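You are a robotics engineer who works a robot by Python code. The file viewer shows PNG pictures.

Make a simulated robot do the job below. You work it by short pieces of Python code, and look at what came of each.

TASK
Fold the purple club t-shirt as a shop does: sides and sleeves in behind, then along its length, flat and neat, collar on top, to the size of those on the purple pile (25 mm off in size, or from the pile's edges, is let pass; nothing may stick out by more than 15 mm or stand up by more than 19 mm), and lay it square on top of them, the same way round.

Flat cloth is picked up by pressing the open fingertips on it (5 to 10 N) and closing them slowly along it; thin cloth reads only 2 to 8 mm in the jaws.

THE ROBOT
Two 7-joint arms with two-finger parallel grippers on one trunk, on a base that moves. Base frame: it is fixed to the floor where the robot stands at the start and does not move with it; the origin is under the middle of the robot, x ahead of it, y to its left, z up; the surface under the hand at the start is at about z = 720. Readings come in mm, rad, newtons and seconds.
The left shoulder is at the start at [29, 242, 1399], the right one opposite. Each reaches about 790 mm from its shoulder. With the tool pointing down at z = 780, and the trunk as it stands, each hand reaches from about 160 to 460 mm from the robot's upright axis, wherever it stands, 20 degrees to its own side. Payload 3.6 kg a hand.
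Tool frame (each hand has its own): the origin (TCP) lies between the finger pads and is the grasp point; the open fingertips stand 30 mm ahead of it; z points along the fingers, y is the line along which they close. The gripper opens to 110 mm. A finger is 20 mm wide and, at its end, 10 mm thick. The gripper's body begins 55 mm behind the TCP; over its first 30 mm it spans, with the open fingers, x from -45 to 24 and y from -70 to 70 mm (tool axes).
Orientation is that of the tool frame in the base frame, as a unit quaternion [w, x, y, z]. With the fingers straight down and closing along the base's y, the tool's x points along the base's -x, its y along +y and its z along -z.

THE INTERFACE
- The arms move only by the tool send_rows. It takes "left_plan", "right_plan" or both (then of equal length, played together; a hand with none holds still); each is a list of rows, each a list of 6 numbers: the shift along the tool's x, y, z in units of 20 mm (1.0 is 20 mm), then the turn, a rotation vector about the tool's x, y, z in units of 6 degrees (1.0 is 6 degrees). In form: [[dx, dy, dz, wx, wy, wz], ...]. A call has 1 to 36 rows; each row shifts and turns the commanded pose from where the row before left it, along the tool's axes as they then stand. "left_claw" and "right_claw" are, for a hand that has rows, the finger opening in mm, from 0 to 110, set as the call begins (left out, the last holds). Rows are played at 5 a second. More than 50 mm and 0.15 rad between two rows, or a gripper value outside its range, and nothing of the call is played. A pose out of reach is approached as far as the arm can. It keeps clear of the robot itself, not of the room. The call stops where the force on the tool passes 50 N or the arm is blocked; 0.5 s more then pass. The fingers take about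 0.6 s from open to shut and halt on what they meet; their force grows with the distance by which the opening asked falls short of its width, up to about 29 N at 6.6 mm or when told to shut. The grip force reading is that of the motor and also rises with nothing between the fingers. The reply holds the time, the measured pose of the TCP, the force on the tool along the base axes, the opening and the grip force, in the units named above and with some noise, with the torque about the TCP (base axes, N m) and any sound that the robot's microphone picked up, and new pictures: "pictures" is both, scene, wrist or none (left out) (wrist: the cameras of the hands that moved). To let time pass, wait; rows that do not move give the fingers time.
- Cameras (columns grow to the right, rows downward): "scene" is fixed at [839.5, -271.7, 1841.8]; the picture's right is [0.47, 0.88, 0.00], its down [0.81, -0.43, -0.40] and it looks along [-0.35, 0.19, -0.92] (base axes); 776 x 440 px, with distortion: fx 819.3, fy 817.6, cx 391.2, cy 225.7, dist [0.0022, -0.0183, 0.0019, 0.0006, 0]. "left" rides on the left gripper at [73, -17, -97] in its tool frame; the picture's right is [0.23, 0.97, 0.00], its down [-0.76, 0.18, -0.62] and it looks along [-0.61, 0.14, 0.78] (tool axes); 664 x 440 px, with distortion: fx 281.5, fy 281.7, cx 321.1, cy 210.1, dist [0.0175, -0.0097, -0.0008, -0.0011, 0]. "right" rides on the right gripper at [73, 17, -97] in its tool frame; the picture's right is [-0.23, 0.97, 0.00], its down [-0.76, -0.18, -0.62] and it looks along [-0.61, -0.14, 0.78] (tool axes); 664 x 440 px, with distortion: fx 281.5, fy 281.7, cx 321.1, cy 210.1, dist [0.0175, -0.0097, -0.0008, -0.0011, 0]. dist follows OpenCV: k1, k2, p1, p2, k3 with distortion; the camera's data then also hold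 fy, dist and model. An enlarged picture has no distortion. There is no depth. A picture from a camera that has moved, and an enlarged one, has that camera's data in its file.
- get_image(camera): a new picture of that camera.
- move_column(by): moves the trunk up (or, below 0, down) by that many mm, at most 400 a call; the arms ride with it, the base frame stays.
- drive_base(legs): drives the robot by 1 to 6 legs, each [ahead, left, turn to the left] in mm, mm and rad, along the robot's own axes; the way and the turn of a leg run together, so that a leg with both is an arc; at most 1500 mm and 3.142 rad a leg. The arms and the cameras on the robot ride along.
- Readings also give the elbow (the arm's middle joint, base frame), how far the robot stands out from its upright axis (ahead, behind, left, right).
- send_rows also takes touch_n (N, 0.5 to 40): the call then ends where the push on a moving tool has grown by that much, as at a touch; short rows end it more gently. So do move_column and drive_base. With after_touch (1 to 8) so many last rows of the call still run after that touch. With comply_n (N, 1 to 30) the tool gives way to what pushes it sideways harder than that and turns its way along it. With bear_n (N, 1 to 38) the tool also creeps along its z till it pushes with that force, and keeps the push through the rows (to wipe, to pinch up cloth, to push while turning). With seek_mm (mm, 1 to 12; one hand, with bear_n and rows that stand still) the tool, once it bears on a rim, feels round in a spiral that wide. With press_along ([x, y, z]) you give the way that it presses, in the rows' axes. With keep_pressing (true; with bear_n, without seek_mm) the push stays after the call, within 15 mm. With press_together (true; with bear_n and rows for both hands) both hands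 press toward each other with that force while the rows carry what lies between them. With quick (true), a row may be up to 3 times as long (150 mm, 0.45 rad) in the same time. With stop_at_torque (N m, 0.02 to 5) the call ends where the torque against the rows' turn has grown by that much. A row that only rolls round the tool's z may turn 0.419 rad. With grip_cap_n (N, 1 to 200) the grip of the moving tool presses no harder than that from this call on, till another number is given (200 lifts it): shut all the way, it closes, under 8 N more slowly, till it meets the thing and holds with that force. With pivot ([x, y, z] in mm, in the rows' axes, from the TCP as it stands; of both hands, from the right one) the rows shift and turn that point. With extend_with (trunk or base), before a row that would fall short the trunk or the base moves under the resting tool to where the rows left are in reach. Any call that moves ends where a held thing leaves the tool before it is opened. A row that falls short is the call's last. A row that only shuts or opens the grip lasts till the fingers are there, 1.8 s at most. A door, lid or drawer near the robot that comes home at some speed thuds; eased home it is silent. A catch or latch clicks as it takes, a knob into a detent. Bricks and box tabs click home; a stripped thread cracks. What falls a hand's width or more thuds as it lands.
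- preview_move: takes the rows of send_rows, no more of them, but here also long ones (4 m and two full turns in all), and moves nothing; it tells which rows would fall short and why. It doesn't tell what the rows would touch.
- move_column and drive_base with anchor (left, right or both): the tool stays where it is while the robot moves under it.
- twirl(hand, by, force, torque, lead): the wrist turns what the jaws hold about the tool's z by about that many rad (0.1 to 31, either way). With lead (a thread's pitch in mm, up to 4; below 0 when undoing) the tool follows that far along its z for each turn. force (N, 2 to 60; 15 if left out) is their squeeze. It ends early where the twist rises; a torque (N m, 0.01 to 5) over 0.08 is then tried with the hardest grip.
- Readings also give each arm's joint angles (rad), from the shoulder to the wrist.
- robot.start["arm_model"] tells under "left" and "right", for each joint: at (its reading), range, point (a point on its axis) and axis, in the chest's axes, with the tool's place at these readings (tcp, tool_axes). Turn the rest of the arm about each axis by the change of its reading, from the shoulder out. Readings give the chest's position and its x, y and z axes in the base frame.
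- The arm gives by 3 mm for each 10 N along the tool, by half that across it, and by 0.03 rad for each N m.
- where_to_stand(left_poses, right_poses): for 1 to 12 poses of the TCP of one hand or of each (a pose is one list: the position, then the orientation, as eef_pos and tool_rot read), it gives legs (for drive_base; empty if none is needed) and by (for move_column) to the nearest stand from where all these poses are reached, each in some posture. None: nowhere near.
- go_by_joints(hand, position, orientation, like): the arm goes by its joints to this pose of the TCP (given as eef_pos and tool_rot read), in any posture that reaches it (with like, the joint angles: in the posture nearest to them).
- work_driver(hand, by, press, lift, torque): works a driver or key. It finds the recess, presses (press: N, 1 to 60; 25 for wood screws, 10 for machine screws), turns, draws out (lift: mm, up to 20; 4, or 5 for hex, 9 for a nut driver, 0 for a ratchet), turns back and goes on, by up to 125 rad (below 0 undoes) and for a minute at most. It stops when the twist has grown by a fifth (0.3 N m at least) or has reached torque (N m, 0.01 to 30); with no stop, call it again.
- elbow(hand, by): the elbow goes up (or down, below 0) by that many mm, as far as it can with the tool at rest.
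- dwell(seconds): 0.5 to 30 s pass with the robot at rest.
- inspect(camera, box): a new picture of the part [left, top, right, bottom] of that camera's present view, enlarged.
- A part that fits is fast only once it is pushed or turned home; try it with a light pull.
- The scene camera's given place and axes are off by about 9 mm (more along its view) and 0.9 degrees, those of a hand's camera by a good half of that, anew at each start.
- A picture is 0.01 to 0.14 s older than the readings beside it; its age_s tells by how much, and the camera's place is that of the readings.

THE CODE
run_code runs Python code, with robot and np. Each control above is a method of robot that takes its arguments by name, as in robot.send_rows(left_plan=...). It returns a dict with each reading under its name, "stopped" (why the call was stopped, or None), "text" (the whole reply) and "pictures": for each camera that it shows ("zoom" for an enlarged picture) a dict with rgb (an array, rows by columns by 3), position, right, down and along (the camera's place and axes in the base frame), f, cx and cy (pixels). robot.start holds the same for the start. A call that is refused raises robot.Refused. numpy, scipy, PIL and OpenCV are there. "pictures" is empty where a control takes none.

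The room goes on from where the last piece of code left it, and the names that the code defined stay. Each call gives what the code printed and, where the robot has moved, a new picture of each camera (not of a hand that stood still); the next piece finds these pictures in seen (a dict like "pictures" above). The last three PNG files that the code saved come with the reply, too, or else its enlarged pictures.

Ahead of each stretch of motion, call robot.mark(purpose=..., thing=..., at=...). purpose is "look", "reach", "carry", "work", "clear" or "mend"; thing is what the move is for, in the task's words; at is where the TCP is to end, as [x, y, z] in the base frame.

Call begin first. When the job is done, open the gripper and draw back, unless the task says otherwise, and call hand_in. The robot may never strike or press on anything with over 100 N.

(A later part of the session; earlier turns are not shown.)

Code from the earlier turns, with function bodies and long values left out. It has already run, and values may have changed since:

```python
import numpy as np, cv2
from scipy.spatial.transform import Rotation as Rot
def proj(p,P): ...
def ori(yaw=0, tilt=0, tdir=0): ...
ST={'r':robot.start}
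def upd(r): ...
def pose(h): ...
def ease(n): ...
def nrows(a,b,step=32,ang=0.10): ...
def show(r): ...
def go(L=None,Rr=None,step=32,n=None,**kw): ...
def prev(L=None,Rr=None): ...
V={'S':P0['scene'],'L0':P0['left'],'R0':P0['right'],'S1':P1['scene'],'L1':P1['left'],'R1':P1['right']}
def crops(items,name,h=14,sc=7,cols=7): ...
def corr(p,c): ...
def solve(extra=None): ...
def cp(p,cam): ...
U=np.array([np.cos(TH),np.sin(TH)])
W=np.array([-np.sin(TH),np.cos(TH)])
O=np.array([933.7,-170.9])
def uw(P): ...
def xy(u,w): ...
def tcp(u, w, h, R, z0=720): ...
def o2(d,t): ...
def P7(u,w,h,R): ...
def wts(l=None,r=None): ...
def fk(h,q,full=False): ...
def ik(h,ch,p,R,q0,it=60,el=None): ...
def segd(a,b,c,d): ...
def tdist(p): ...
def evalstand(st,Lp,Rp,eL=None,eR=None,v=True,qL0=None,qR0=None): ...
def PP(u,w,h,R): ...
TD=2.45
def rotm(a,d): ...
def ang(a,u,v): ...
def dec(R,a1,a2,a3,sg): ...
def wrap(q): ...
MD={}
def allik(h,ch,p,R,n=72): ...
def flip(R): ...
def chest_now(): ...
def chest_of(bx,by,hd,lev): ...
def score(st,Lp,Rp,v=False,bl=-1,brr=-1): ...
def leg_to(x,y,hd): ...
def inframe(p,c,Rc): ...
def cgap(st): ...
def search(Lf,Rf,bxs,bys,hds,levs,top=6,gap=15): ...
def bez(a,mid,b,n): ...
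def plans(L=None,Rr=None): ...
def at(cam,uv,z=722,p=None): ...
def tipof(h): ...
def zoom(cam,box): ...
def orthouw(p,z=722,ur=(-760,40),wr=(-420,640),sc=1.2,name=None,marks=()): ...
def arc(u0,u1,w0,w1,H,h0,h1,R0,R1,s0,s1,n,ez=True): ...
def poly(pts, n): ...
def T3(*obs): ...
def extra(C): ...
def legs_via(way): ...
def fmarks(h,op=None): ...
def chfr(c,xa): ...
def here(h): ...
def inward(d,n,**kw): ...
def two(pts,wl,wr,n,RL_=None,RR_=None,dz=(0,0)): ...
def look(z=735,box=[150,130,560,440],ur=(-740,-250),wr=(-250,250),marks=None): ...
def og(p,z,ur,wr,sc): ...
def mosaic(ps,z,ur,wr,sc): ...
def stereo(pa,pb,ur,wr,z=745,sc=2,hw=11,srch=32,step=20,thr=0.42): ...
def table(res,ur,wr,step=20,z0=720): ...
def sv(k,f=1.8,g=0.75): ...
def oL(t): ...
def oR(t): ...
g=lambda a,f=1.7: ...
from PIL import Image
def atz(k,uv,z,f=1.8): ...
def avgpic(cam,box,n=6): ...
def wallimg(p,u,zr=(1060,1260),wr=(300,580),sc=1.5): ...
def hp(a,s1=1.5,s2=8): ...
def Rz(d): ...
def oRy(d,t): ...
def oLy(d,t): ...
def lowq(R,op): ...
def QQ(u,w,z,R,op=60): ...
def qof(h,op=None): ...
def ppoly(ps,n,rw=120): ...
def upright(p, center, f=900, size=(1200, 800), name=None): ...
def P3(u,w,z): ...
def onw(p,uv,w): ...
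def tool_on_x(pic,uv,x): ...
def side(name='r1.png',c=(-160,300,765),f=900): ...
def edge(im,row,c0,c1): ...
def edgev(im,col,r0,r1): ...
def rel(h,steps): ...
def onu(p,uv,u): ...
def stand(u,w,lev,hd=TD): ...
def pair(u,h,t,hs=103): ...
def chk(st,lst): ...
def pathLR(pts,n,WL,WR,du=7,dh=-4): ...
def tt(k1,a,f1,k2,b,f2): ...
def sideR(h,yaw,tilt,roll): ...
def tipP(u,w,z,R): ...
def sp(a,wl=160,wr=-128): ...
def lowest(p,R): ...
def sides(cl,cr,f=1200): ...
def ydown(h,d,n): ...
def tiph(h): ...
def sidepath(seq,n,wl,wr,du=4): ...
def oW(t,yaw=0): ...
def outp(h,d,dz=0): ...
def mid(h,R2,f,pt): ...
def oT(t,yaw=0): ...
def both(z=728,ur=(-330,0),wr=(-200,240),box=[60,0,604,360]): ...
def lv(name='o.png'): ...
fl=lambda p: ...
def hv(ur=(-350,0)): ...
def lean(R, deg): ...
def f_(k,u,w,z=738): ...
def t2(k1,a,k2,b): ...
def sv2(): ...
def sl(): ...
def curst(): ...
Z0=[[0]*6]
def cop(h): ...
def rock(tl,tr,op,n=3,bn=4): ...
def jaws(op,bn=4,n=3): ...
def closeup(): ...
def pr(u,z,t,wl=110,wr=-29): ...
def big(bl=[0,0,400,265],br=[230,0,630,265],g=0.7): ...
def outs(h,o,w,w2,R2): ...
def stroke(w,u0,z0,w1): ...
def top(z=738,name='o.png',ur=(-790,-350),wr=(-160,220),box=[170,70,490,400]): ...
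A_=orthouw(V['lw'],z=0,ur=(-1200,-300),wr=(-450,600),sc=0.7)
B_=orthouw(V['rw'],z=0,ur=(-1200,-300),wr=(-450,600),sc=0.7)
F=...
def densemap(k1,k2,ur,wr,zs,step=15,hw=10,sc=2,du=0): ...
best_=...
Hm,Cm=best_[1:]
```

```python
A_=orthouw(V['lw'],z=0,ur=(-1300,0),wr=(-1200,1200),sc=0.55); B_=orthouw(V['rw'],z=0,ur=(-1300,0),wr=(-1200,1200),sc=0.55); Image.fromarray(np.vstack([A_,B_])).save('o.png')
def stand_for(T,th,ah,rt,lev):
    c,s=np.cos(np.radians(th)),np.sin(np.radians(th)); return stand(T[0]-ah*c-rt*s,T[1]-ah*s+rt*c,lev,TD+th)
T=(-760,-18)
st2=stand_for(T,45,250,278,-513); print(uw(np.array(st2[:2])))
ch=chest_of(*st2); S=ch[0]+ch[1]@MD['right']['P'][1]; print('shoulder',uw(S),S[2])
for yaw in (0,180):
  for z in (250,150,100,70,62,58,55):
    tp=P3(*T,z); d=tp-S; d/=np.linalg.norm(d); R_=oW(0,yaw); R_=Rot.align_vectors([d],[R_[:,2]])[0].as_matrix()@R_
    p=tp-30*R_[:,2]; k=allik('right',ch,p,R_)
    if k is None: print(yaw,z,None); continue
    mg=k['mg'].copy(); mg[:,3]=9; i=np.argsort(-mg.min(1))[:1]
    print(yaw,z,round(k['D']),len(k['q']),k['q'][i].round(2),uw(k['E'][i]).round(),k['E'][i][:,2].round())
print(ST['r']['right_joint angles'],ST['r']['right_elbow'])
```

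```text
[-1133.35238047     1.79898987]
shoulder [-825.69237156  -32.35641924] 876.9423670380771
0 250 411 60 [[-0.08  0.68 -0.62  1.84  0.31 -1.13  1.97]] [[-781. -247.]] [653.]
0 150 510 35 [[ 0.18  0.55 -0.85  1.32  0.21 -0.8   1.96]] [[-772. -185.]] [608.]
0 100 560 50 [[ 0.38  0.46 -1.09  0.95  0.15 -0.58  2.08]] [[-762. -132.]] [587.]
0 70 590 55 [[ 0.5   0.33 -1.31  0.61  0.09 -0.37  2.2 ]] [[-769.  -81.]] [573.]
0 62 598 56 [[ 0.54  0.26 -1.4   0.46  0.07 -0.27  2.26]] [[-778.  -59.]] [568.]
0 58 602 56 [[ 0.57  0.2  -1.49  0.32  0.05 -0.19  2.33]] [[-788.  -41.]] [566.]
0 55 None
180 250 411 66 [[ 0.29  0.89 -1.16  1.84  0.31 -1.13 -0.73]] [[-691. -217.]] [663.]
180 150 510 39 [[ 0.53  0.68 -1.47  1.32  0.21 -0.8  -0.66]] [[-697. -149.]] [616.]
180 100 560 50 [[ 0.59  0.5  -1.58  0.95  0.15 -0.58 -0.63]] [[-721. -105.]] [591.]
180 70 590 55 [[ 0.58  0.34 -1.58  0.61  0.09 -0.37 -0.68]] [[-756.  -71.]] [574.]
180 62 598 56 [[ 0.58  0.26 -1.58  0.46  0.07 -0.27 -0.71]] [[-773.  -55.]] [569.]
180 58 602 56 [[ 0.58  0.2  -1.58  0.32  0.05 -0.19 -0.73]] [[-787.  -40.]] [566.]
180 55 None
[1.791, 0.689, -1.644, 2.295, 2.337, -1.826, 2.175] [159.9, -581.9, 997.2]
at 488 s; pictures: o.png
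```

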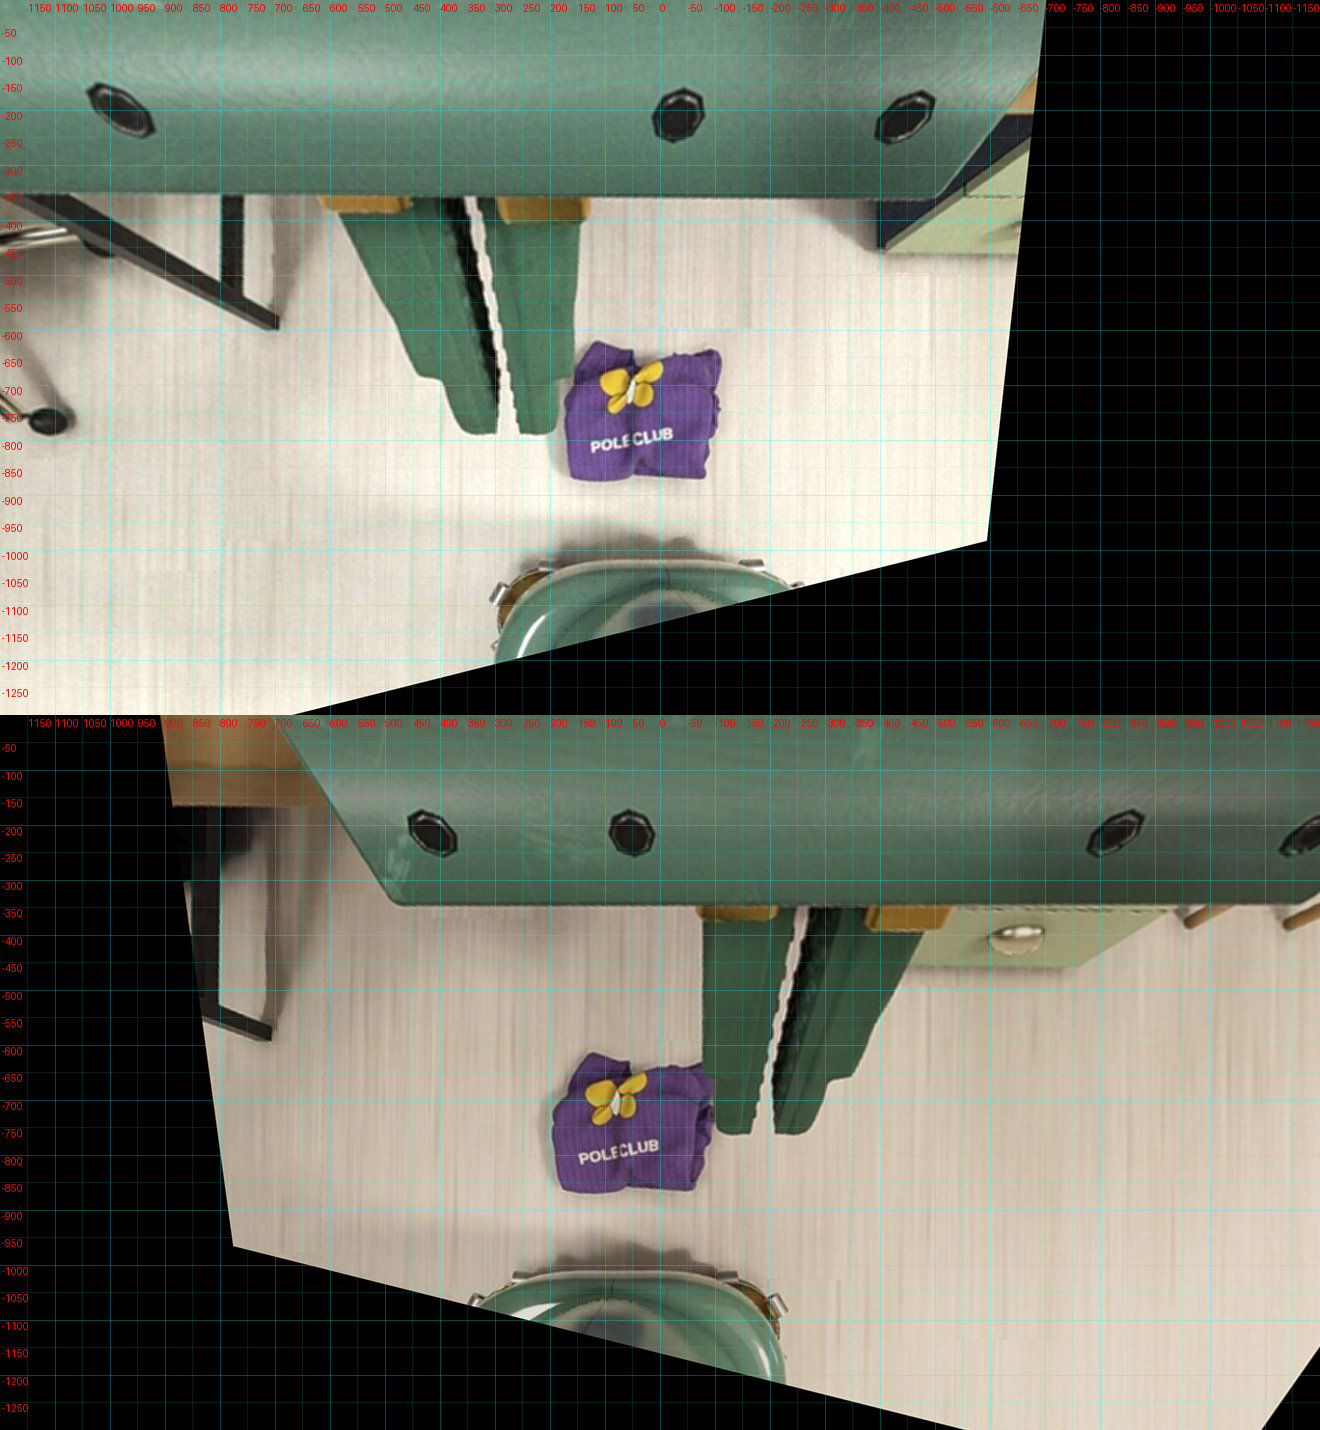

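```python
from matplotlib.path import Path as _P
```

```text
Traceback (most recent call last):
  File "code221", line 1, in <module>
    from matplotlib.path import Path as _P
ModuleNotFoundError: No module named 'matplotlib'
at 488 s; pictures: none, as the robot has not moved
```

```python
half=[(178,0),(178,120),(180,170),(165,215),(135,258),(95,275),(40,268),(-60,215),(-230,110),(-285,50),(-295,0)]
BASE=np.array(half+[(a,-b) for a,b in half[::-1]],float)
def dens(Pl,k=8): return np.vstack([np.linspace(Pl[i],Pl[(i+1)%len(Pl)],k,endpoint=False) for i in range(len(Pl))])
HEAP=dens(np.array([(-872,165),(-872,-62),(-830,-75),(-800,-88),(-745,-98),(-700,-95),(-640,-105),(-635,-20),(-615,125),(-720,180)],float)); BD=dens(BASE)
def bclear(ax,th):
    c,s=np.cos(np.radians(th)),np.sin(np.radians(th)); Bw=np.array(ax)+BD@np.array([[c,s],[-s,c]])
    d=np.linalg.norm(Bw[:,None]-HEAP[None],axis=2).min()
    ins=any(cv2.pointPolygonTest(Bw.astype(np.float32),(float(p[0]),float(p[1])),False)>0 for p in HEAP[::4])
    return -d if ins else d
res=[]
for th in range(30,111,10):
    b=None
    for ah in range(200,330,10):
        for rt in range(230,360,10):
            st_=stand_for(T,th,ah,rt,-513); ax=uw(np.array(st_[:2])); ch=chest_of(*st_); S=ch[0]+ch[1]@MD['right']['P'][1]
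            off=np.linalg.norm(uw(S)-T); z=S[2]-np.sqrt(822**2-off**2)
            if uw(S)[0]<=-808 and np.hypot(ah,rt)>375 and (b is None or z<b[0]) and bclear(ax,th)>35: b=(round(z,1),ah,rt,ax.round(),uw(S).round(),round(bclear(ax,th)))
    print(th,b)
bx,by,hd,_=curst(); 
def rob(ah,lf,z):
    b=curst(); c,s=np.cos(np.radians(b[2])),np.sin(np.radians(b[2])); return np.array([b[0]+ah*c-lf*s,b[1]+ah*s+lf*c,z])
def robR(yaw,tilt=0,tdir=0): h=curst()[2]; return ori(h+yaw,tilt,h+tdir)
tipR=lambda p,R:(p-30*R[:,2],R)
Rr=ppoly([pose('right'),tipR(rob(320,-230,700),robR(35,-8)),tipR(rob(285,-290,520),robR(75)),tipR(rob(270,-285,330),robR(90))],24)
L=ppoly([pose('left'),tipR(rob(380,170,900),robR(0,-5))],24)
a=plans(L,Rr); print(robot.preview_move(**a)['text'][:600])
```

```text
30 (np.float64(62.1), 290, 290, array([-1156.,    88.]), array([-868.,  -24.]), 35)
40 (np.float64(62.7), 290, 300, array([-1175.,    25.]), array([-871.,  -35.]), 36)
50 (np.float64(63.5), 290, 310, array([-1184.,   -41.]), array([-874.,  -48.]), 37)
60 (np.float64(62.8), 300, 280, array([-1152.,  -138.]), array([-846.,  -91.]), 36)
70 (np.float64(61.5), 290, 280, array([-1122.,  -195.]), array([-829.,  -96.]), 35)
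80 (np.float64(60.4), 280, 280, array([-1084.,  -245.]), array([-813.,  -97.]), 38)
90 (np.float64(59.1), 260, 290, array([-1050.,  -278.]), array([-808.,  -85.]), 37)
100 (np.float64(59.7), 250, 310, array([-1022.,  -318.]), array([-817.,  -86.]), 43)
110 (np.float64(59.1), 240, 310, array([-969., -350.]), array([-808.,  -85.]), 38)
every row is in reach
at 488 s; pictures: scene
```

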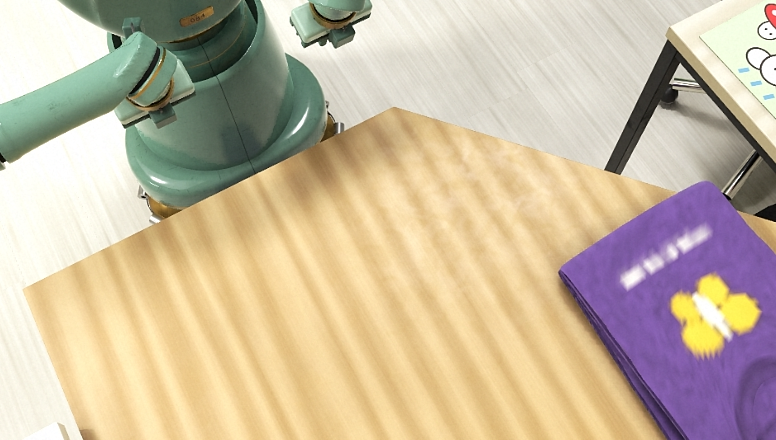

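```python
robot.mark(purpose='mend',thing='purple t-shirt that fell on the floor',at=list(P3(-760,-18,90)))
Rr=ppoly([pose('right'),tipR(rob(320,-230,700),robR(25,-8)),tipR(rob(290,-290,520),robR(65)),tipR(rob(285,-290,320),robR(100))],24)
L=ppoly([pose('left'),tipR(rob(380,190,930),robR(-30,-8))],24)
for yaw in (-30,150):
    st_=stand_for(T,30,290,290,-513); ch=chest_of(*st_); S=ch[0]+ch[1]@MD['right']['P'][1]; tp=P3(*T,66); d=(tp-S)/np.linalg.norm(tp-S); R_=oW(0,yaw+30); R_=Rot.align_vectors([d],[R_[:,2]])[0].as_matrix()@R_
    k=allik('right',ch,tp-30*R_[:,2],R_); mg=k['mg'].copy(); mg[:,3]=9; i=np.argsort(-mg.min(1))[:1]; print(yaw,k['q'][i].round(2))
```

```text
-30 [[ 0.63  0.27 -1.58  0.45  0.07 -0.27  2.17]]
150 [[ 0.63  0.27 -1.58  0.45  0.07 -0.27 -0.97]]
at 488 s; pictures: none, as the robot has not moved
```

```python
Rr=ppoly([pose('right'),tipR(rob(330,-230,700),robR(-8,-10)),tipR(rob(320,-300,520),robR(-20)),tipR(rob(305,-305,320),robR(-30,6,-30))],22)
L=ppoly([pose('left'),tipR(rob(380,190,930),robR(-30,-8))],22)
a=plans(L,Rr); t=robot.preview_move(**a)['text']; print(t[:600])
if 'every row is in reach' in t:
    r=upd(robot.send_rows(**a,right_claw=110)); show(r)
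    r=upd(robot.move_column(by=max(-400,r['trunk travel left (down, up)'][0]))); show(r)
```

```text
every row is in reach
t 492.6 stopped: None
left [122.1  23.8 959.9] z [-0.13 -0.01 -0.99] y [ 0.45  0.89 -0.07] F [0.0, 0.7, -0.2] open 4.8 grip 0.0 elbow [68.2, 297.0, 1087.1] q [2.157, 0.887, -1.393, 2.272, 2.861, -2.199, 1.716]
right [  68.3 -473.7  349.6] z [ 0.09 -0.04 -0.99] y [0.46 0.89 0.  ] F [0.5, -0.1, -0.2] open 110.1 grip 0.1 elbow [-0.9, -598.9, 791.1] q [0.735, 0.721, -1.749, 1.3, 0.543, -0.724, 2.115]
base [-249.4, -188.2, 0.056] chest [-137.3, -179.6, 1031.5] [0.9463, 0.0489, -0.3197] travel [-145.0, 618.0] out [470.0, 320.0, 530.0, 490.0]
["left joints allow a turn about the tool's z of: [4.712, -1.92]", "right joints allow a turn about the tool's z of: [2.443, -5.76]"]
t 494.9 stopped: None
left [122.8  23.8 815.3] z [-0.14 -0.01 -0.99] y [ 0.45  0.89 -0.07] F [0.3, 0.7, -0.1] open 4.8 grip 0.0 elbow [91.1, 310.2, 1000.8] q [2.775, 0.942, -1.689, 2.487, 2.862, -1.854, 1.573]
right [  68.2 -473.3  204.7] z [ 0.09 -0.05 -1.  ] y [ 0.45  0.89 -0.  ] F [0.4, 0.0, -0.2] open 110.1 grip 0.1 elbow [-87.0, -585.9, 618.2] q [0.237, 0.627, -0.752, 1.422, 0.384, -0.878, 1.562]
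base [-249.5, -188.2, 0.056] chest [-65.8, -175.6, 886.8] [0.8547, 0.0442, -0.5173] travel [0.0, 763.0] out [470.0, 320.0, 540.0, 480.0]
at 495 s; pictures: scene, right, left
```

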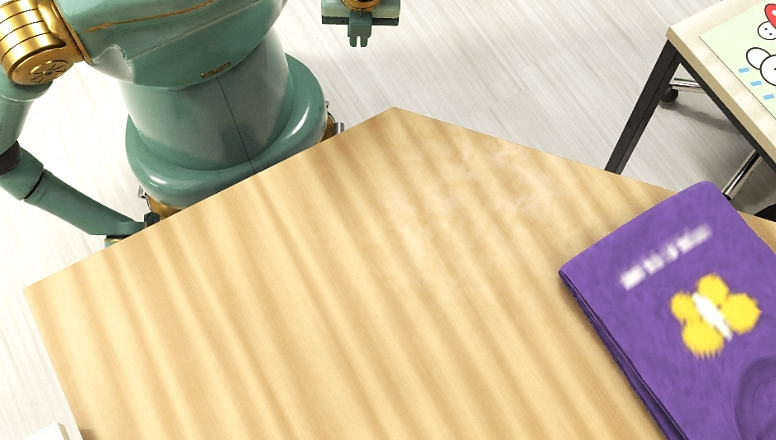

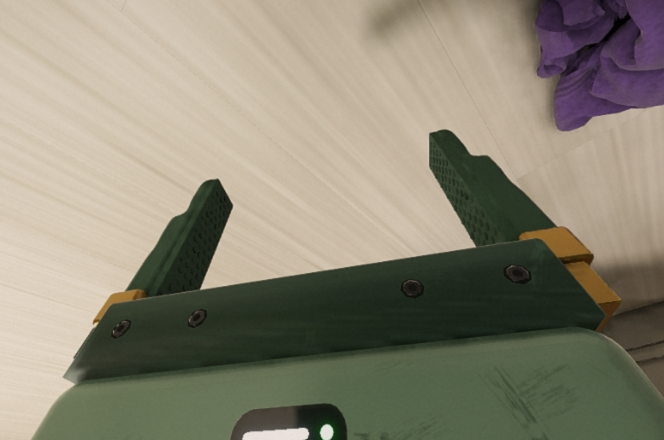

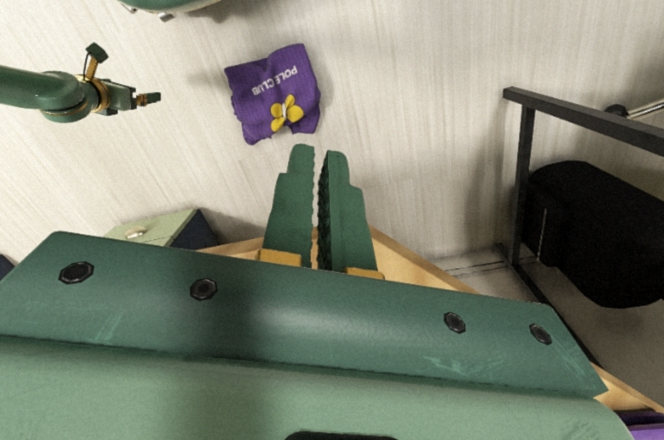

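```python
def shoulderR():
    r=ST['r']; Rc=np.array(r['chest axes']).T; return np.array(r['chest position'])+Rc@MD['right']['P'][1]
S=shoulderR(); print(S,S[:2]-np.array(curst()[:2]))
def along(tp,yaw):
    d=(tp-shoulderR()); d/=np.linalg.norm(d); R_=robR(yaw); R_=Rot.align_vectors([d],[R_[:,2]])[0].as_matrix()@R_; return (tp-30*R_[:,2],R_)
for ah,rt in ((300,300),(290,290),(270,290),(260,270),(240,280)):
    for z in (90,70,62,56):
        a=plans(None,[along(rob(ah,-rt,130),-30),along(rob(ah,-rt,z),-30)]); t=robot.preview_move(**a)['text']; print(ah,rt,z,t[:170].replace('\n',' '))
```

```text
[ -36.48248 -416.11588  876.96939] [ 213.01752 -227.91588]
300 300 90 every row is in reach
300 300 70 every row is in reach
300 300 62 every row is in reach
300 300 56 right hand would fall short: row 2 (row 2: the arm is stretched; short by 6.0 mm and 0.0 rad; no clear posture reaches the last pose from here; with extend_with the robot
290 290 90 every row is in reach
290 290 70 every row is in reach
290 290 62 every row is in reach
290 290 56 right hand would fall short: row 2 (row 2: the arm is stretched; short by 5.0 mm and 0.0 rad; no clear posture reaches the last pose from here; with extend_with the robot
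270 290 90 every row is in reach
270 290 70 every row is in reach
270 290 62 every row is in reach
270 290 56 right hand would fall short: row 2 (row 2: the arm is stretched; short by 3.0 mm and 0.0 rad; no clear posture reaches the last pose from here; with extend_with the robot
260 270 90 every row is in reach
260 270 70 every row is in reach
260 270 62 every row is in reach
260 270 56 every row is in reach
240 280 90 every row is in reach
240 280 70 every row is in reach
240 280 62 every row is in reach
240 280 56 every row is in reach
at 495 s; pictures: scene
```

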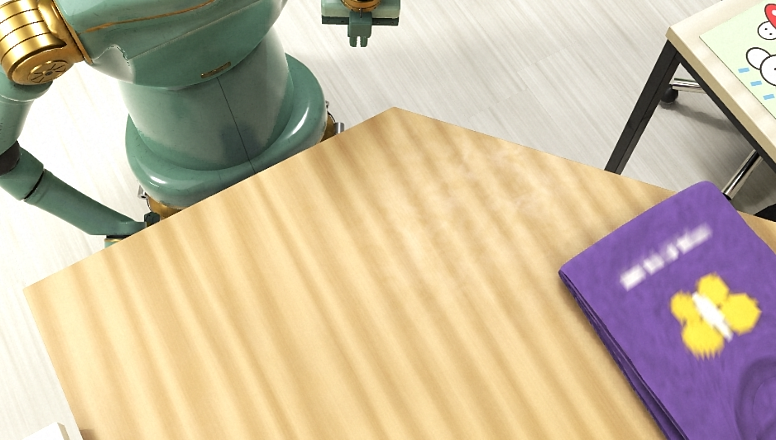

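```python
st_=stand_for(T,30,286,286,-513); print(uw(np.array(st_[:2])),bclear(uw(np.array(st_[:2])),30))
lg=legs_via([st_[:3]]); print(lg)
r=upd(robot.drive_base(legs=lg)); show(r); print(tiph('right'),uw(np.array(curst()[:2])),uw(np.array(r['right_elbow'])),uw(shoulderR()))
V['r1']=zoom('right',[0,0,664,440]); V['l1']=zoom('left',[0,0,400,265]); sv('l1',1.8,0.7)
orthouw(V['r1'],z=75,ur=(-900,-590),wr=(-160,200),sc=3,name='o.png',marks=fmarks('right'));
```

```text
[-1150.68326548    86.68326548] 29.6231135776039
chest gaps [215, 211, 208, 205, 203, 201, 200, 199, 198, 199]
[[45.675722991363905, 43.41344514518425, 0.51035934227216]]
t 496.9 stopped: None
left [  4.5 233.3 815.2] z [-0.11 -0.07 -0.99] y [-0.04  1.   -0.07] F [-0.4, 0.8, -0.1] open 4.8 grip 0.1 elbow [-161.0, 468.1, 1002.0] q [2.777, 0.939, -1.689, 2.491, 2.861, -1.854, 1.578]
right [ 197.8 -227.8  204.4] z [ 0.1  0.  -1. ] y [-0.04  1.    0.  ] F [0.4, 0.0, 0.1] open 110.1 grip 0.1 elbow [117.1, -401.1, 618.1] q [0.239, 0.625, -0.754, 1.421, 0.382, -0.876, 1.564]
base [-222.7, -129.0, 0.555] chest [-63.7, -32.6, 886.7] [0.726, 0.4532, -0.5172] travel [0.0, 763.0] out [470.0, 300.0, 540.0, 480.0]
[-734.7  -25.4  174.5] [-1153.55182021    91.29495106] [-825.69403403 -195.08193705] [-856.77169745  -21.1847952 ]
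at 497 s; pictures: scene, right, left, l1.png, o.png
```

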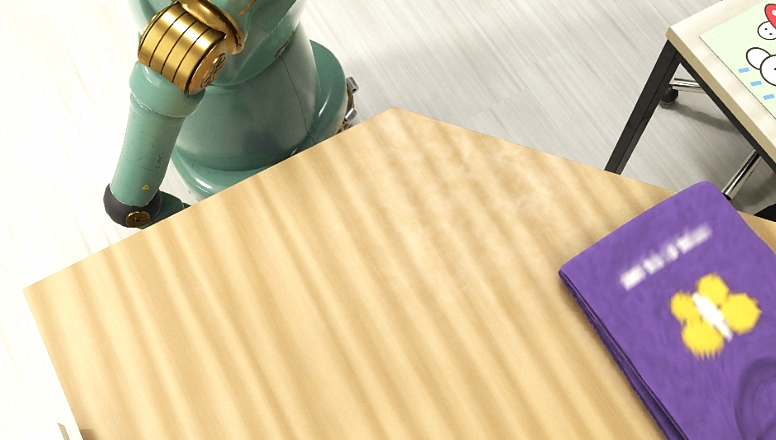

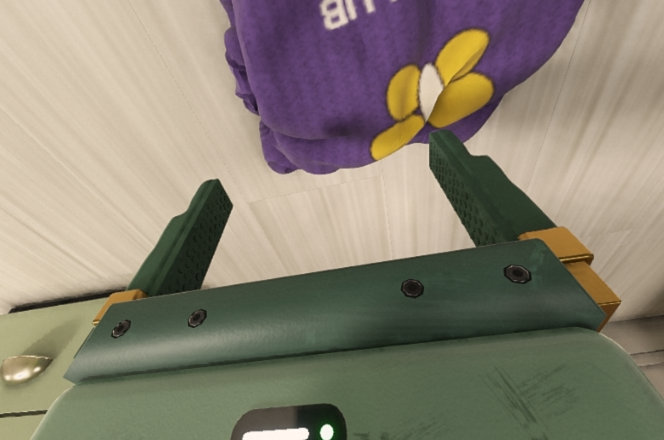

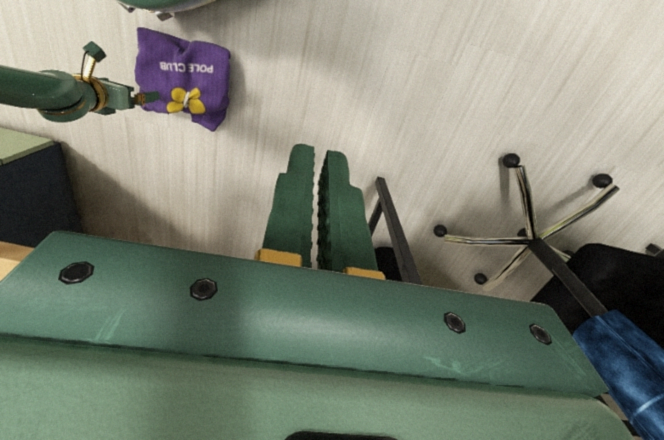

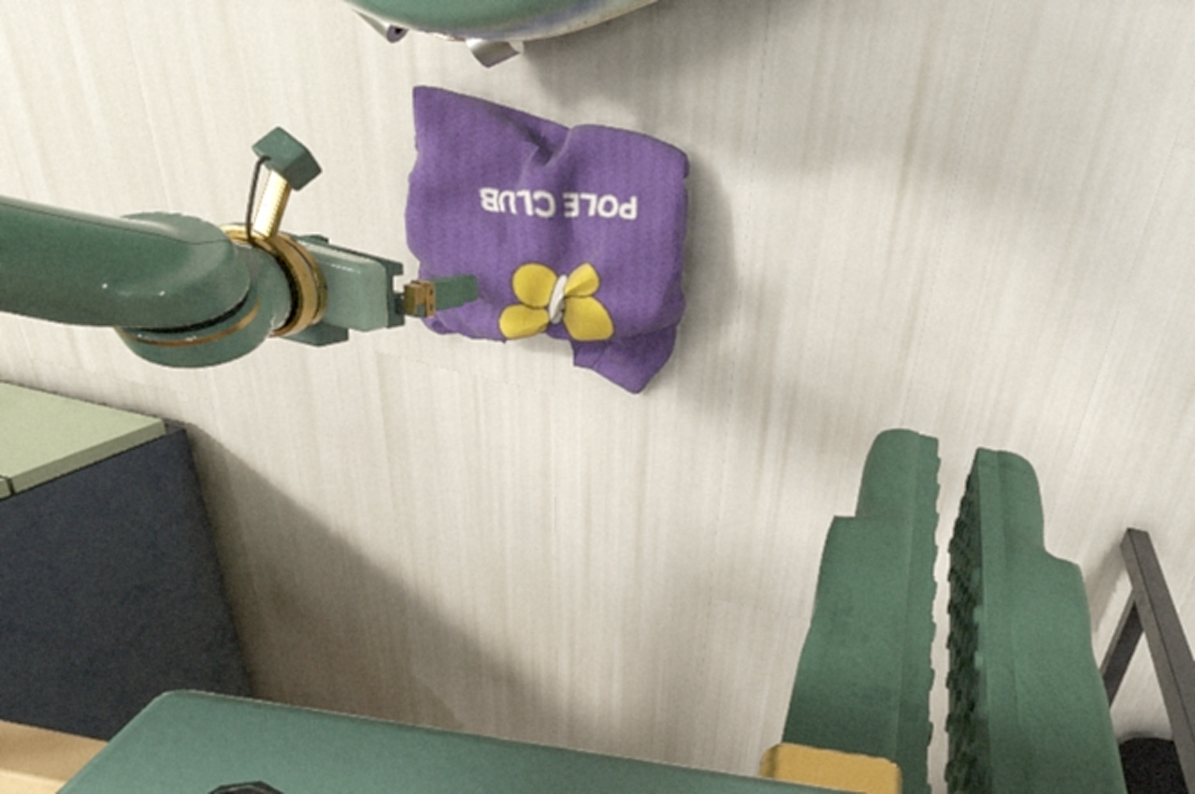

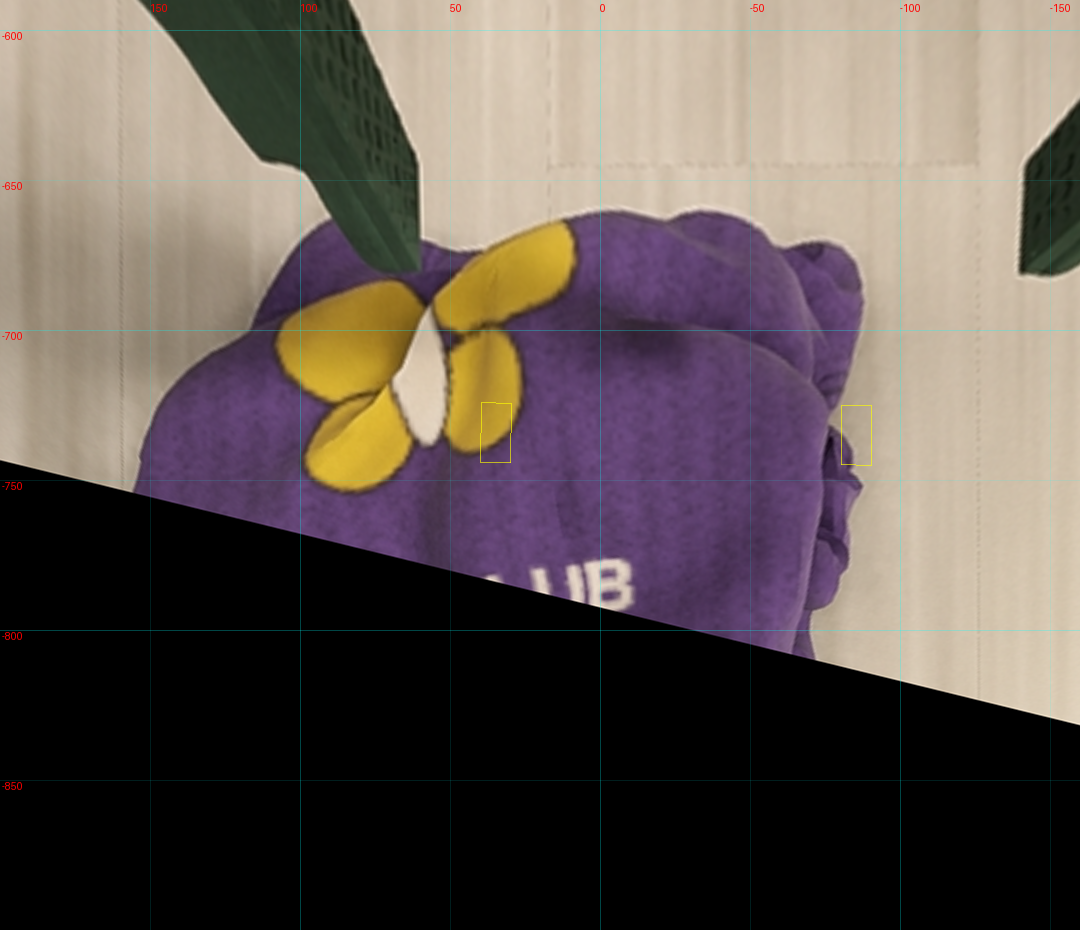

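```python
def alongW(u,w,z):
    tp=P3(u,w,z); d=(tp-shoulderR()); d/=np.linalg.norm(d); R_=oW(0,0); R_=Rot.align_vectors([d],[R_[:,2]])[0].as_matrix()@R_; return (tp-30*R_[:,2],R_)
p=ppoly([pose('right'),alongW(-752,-22,115),alongW(-753,-22,61)],12)
a=plans(None,p); t=robot.preview_move(**a)['text']; print(t[:300])
r=upd(robot.send_rows(**a)); print(r['stopped'],tiph('right'),r['right_wrist_force'],r['right_joint angles'],uw(np.array(r['right_elbow'])),r['chest position'])
def floorview():
    V['r1']=avgpic('right',[110,0,570,305],3); V['r1']['rgb']=V['r1']['rgb'].astype(np.uint8); Image.fromarray(cv2.resize((255*(V['r1']['rgb'][::-1,::-1]/255.)**0.6).astype(np.uint8),None,fx=1.8,fy=1.8,interpolation=cv2.INTER_CUBIC)).save('r1.png')
    V['l1']=zoom('left',[90,10,260,123]); sv('l1',1.6,0.7)
floorview()
```

```text
every row is in reach
None [-752.1  -21.2   61. ] [0.5, 0.0, 0.0] [0.56, 0.171, -0.852, 0.298, 0.051, -0.175, 1.414] [-819.94328387  -37.28352492] [-63.6, -32.9, 886.7]
at 501 s; pictures: scene, right, r1.png, l1.png
```

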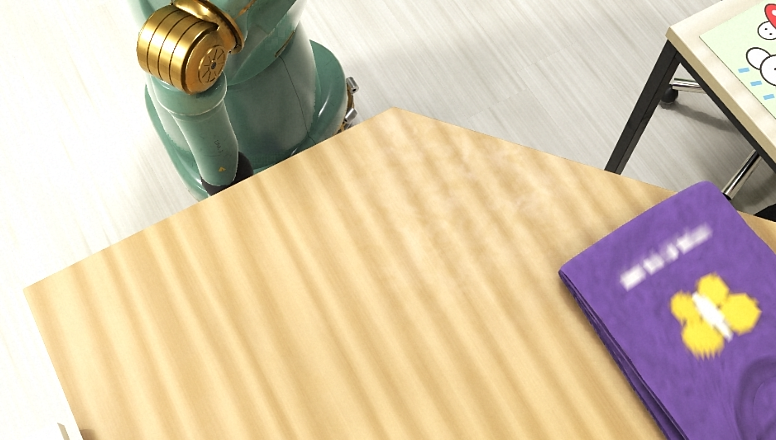

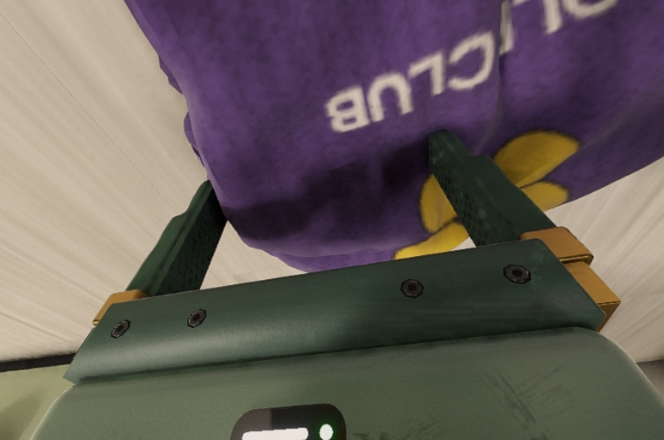

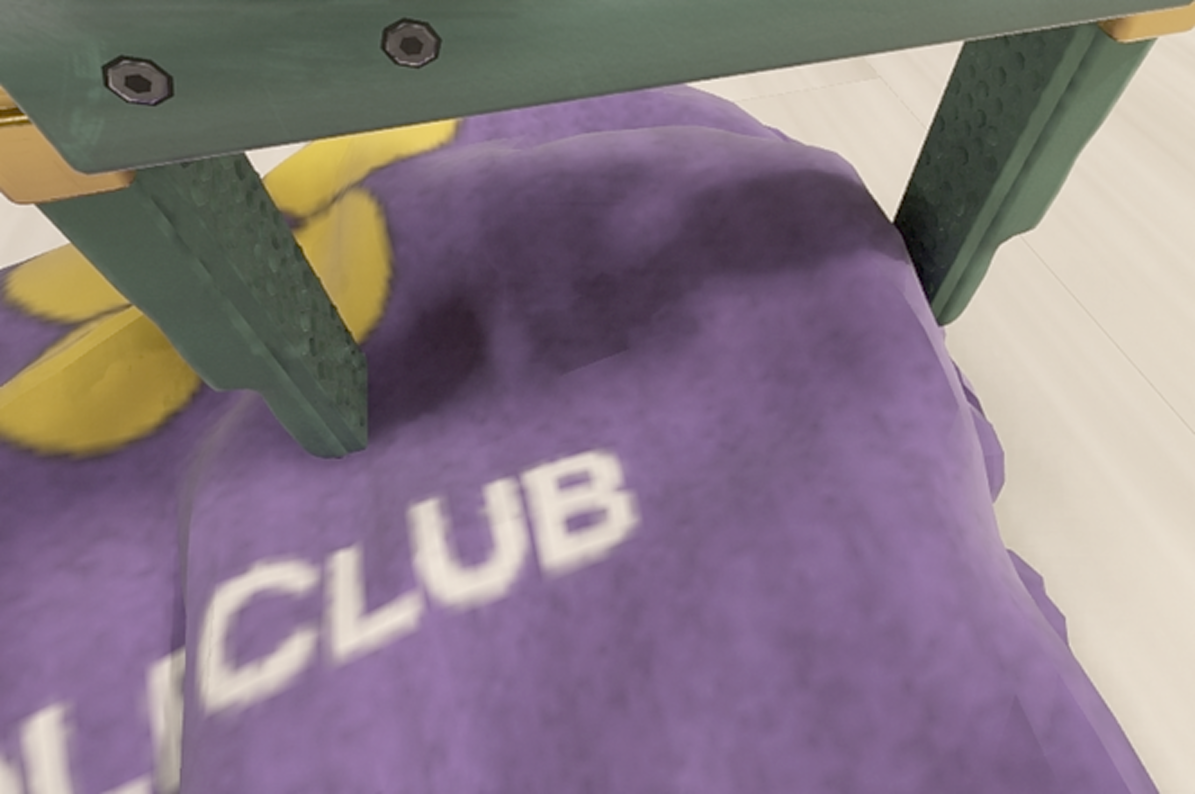

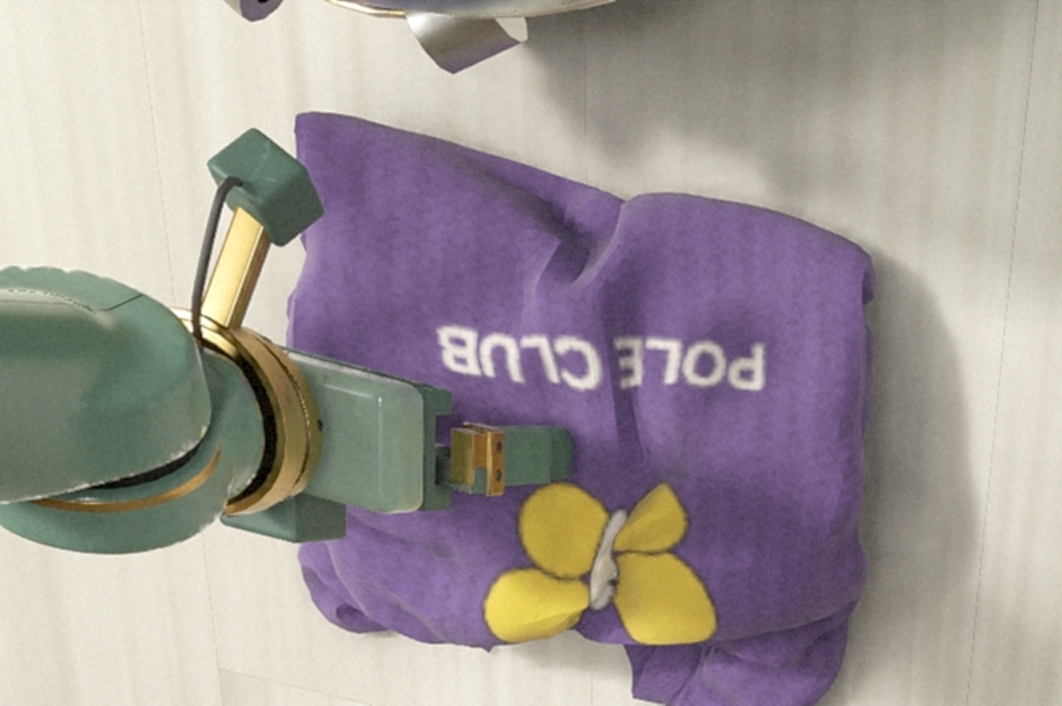

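```python
r=upd(robot.send_rows(right_plan=[[0,0,0.06,0,0,0]]+Z0*8,right_claw=0,grip_cap_n=7)); print(r['stopped'],tiph('right'),r['right_opening'],r['right_grip_force'],r['right_joint angles'])
floorview()
```

```text
None [-752.   -21.9   60.3] 77.3 0.0 [0.597, 0.136, -0.888, 0.194, 0.089, -0.113, 1.372]
at 503 s; pictures: scene, right, r1.png, l1.png
```

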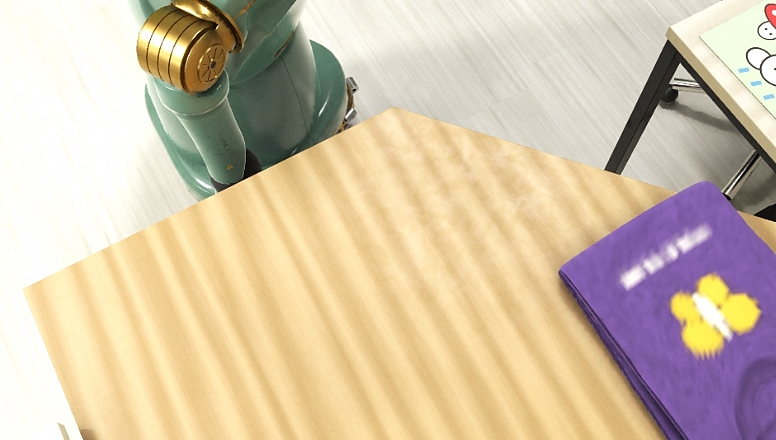

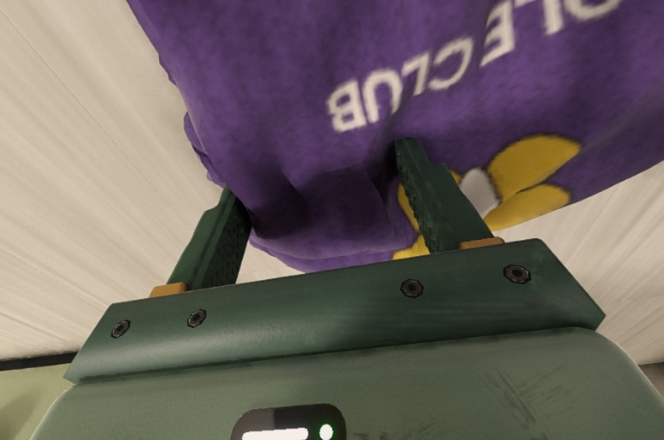

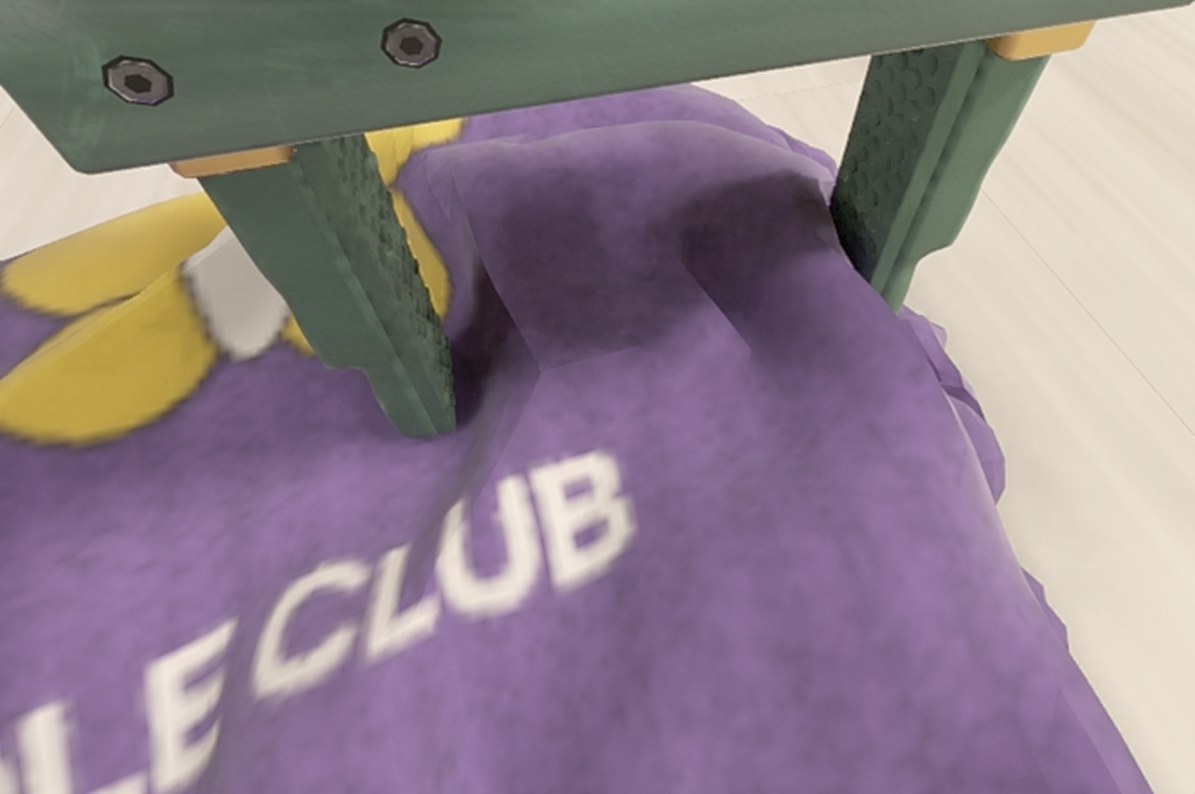

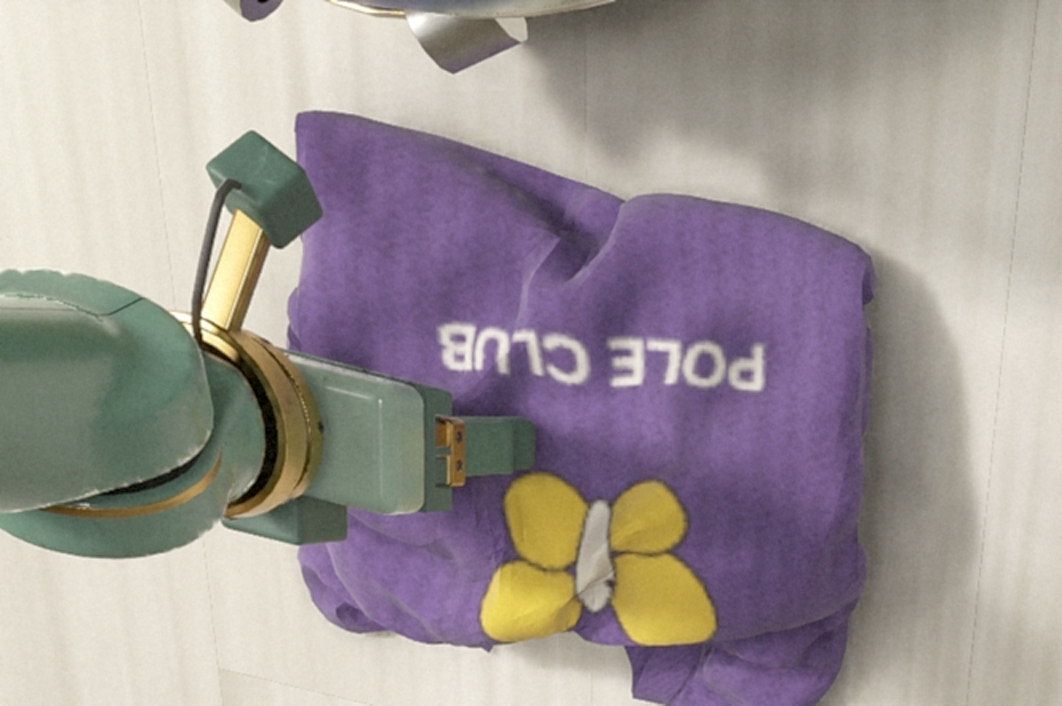

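```python
r=upd(robot.send_rows(right_plan=Z0*9,right_claw=0,grip_cap_n=28)); print(r['stopped'],tiph('right'),r['right_opening'],r['right_grip_force'])
floorview()
```

```text
None [-751.6  -21.5   60.6] 7.4 23.2
at 505 s; pictures: scene, right, r1.png, l1.png
```

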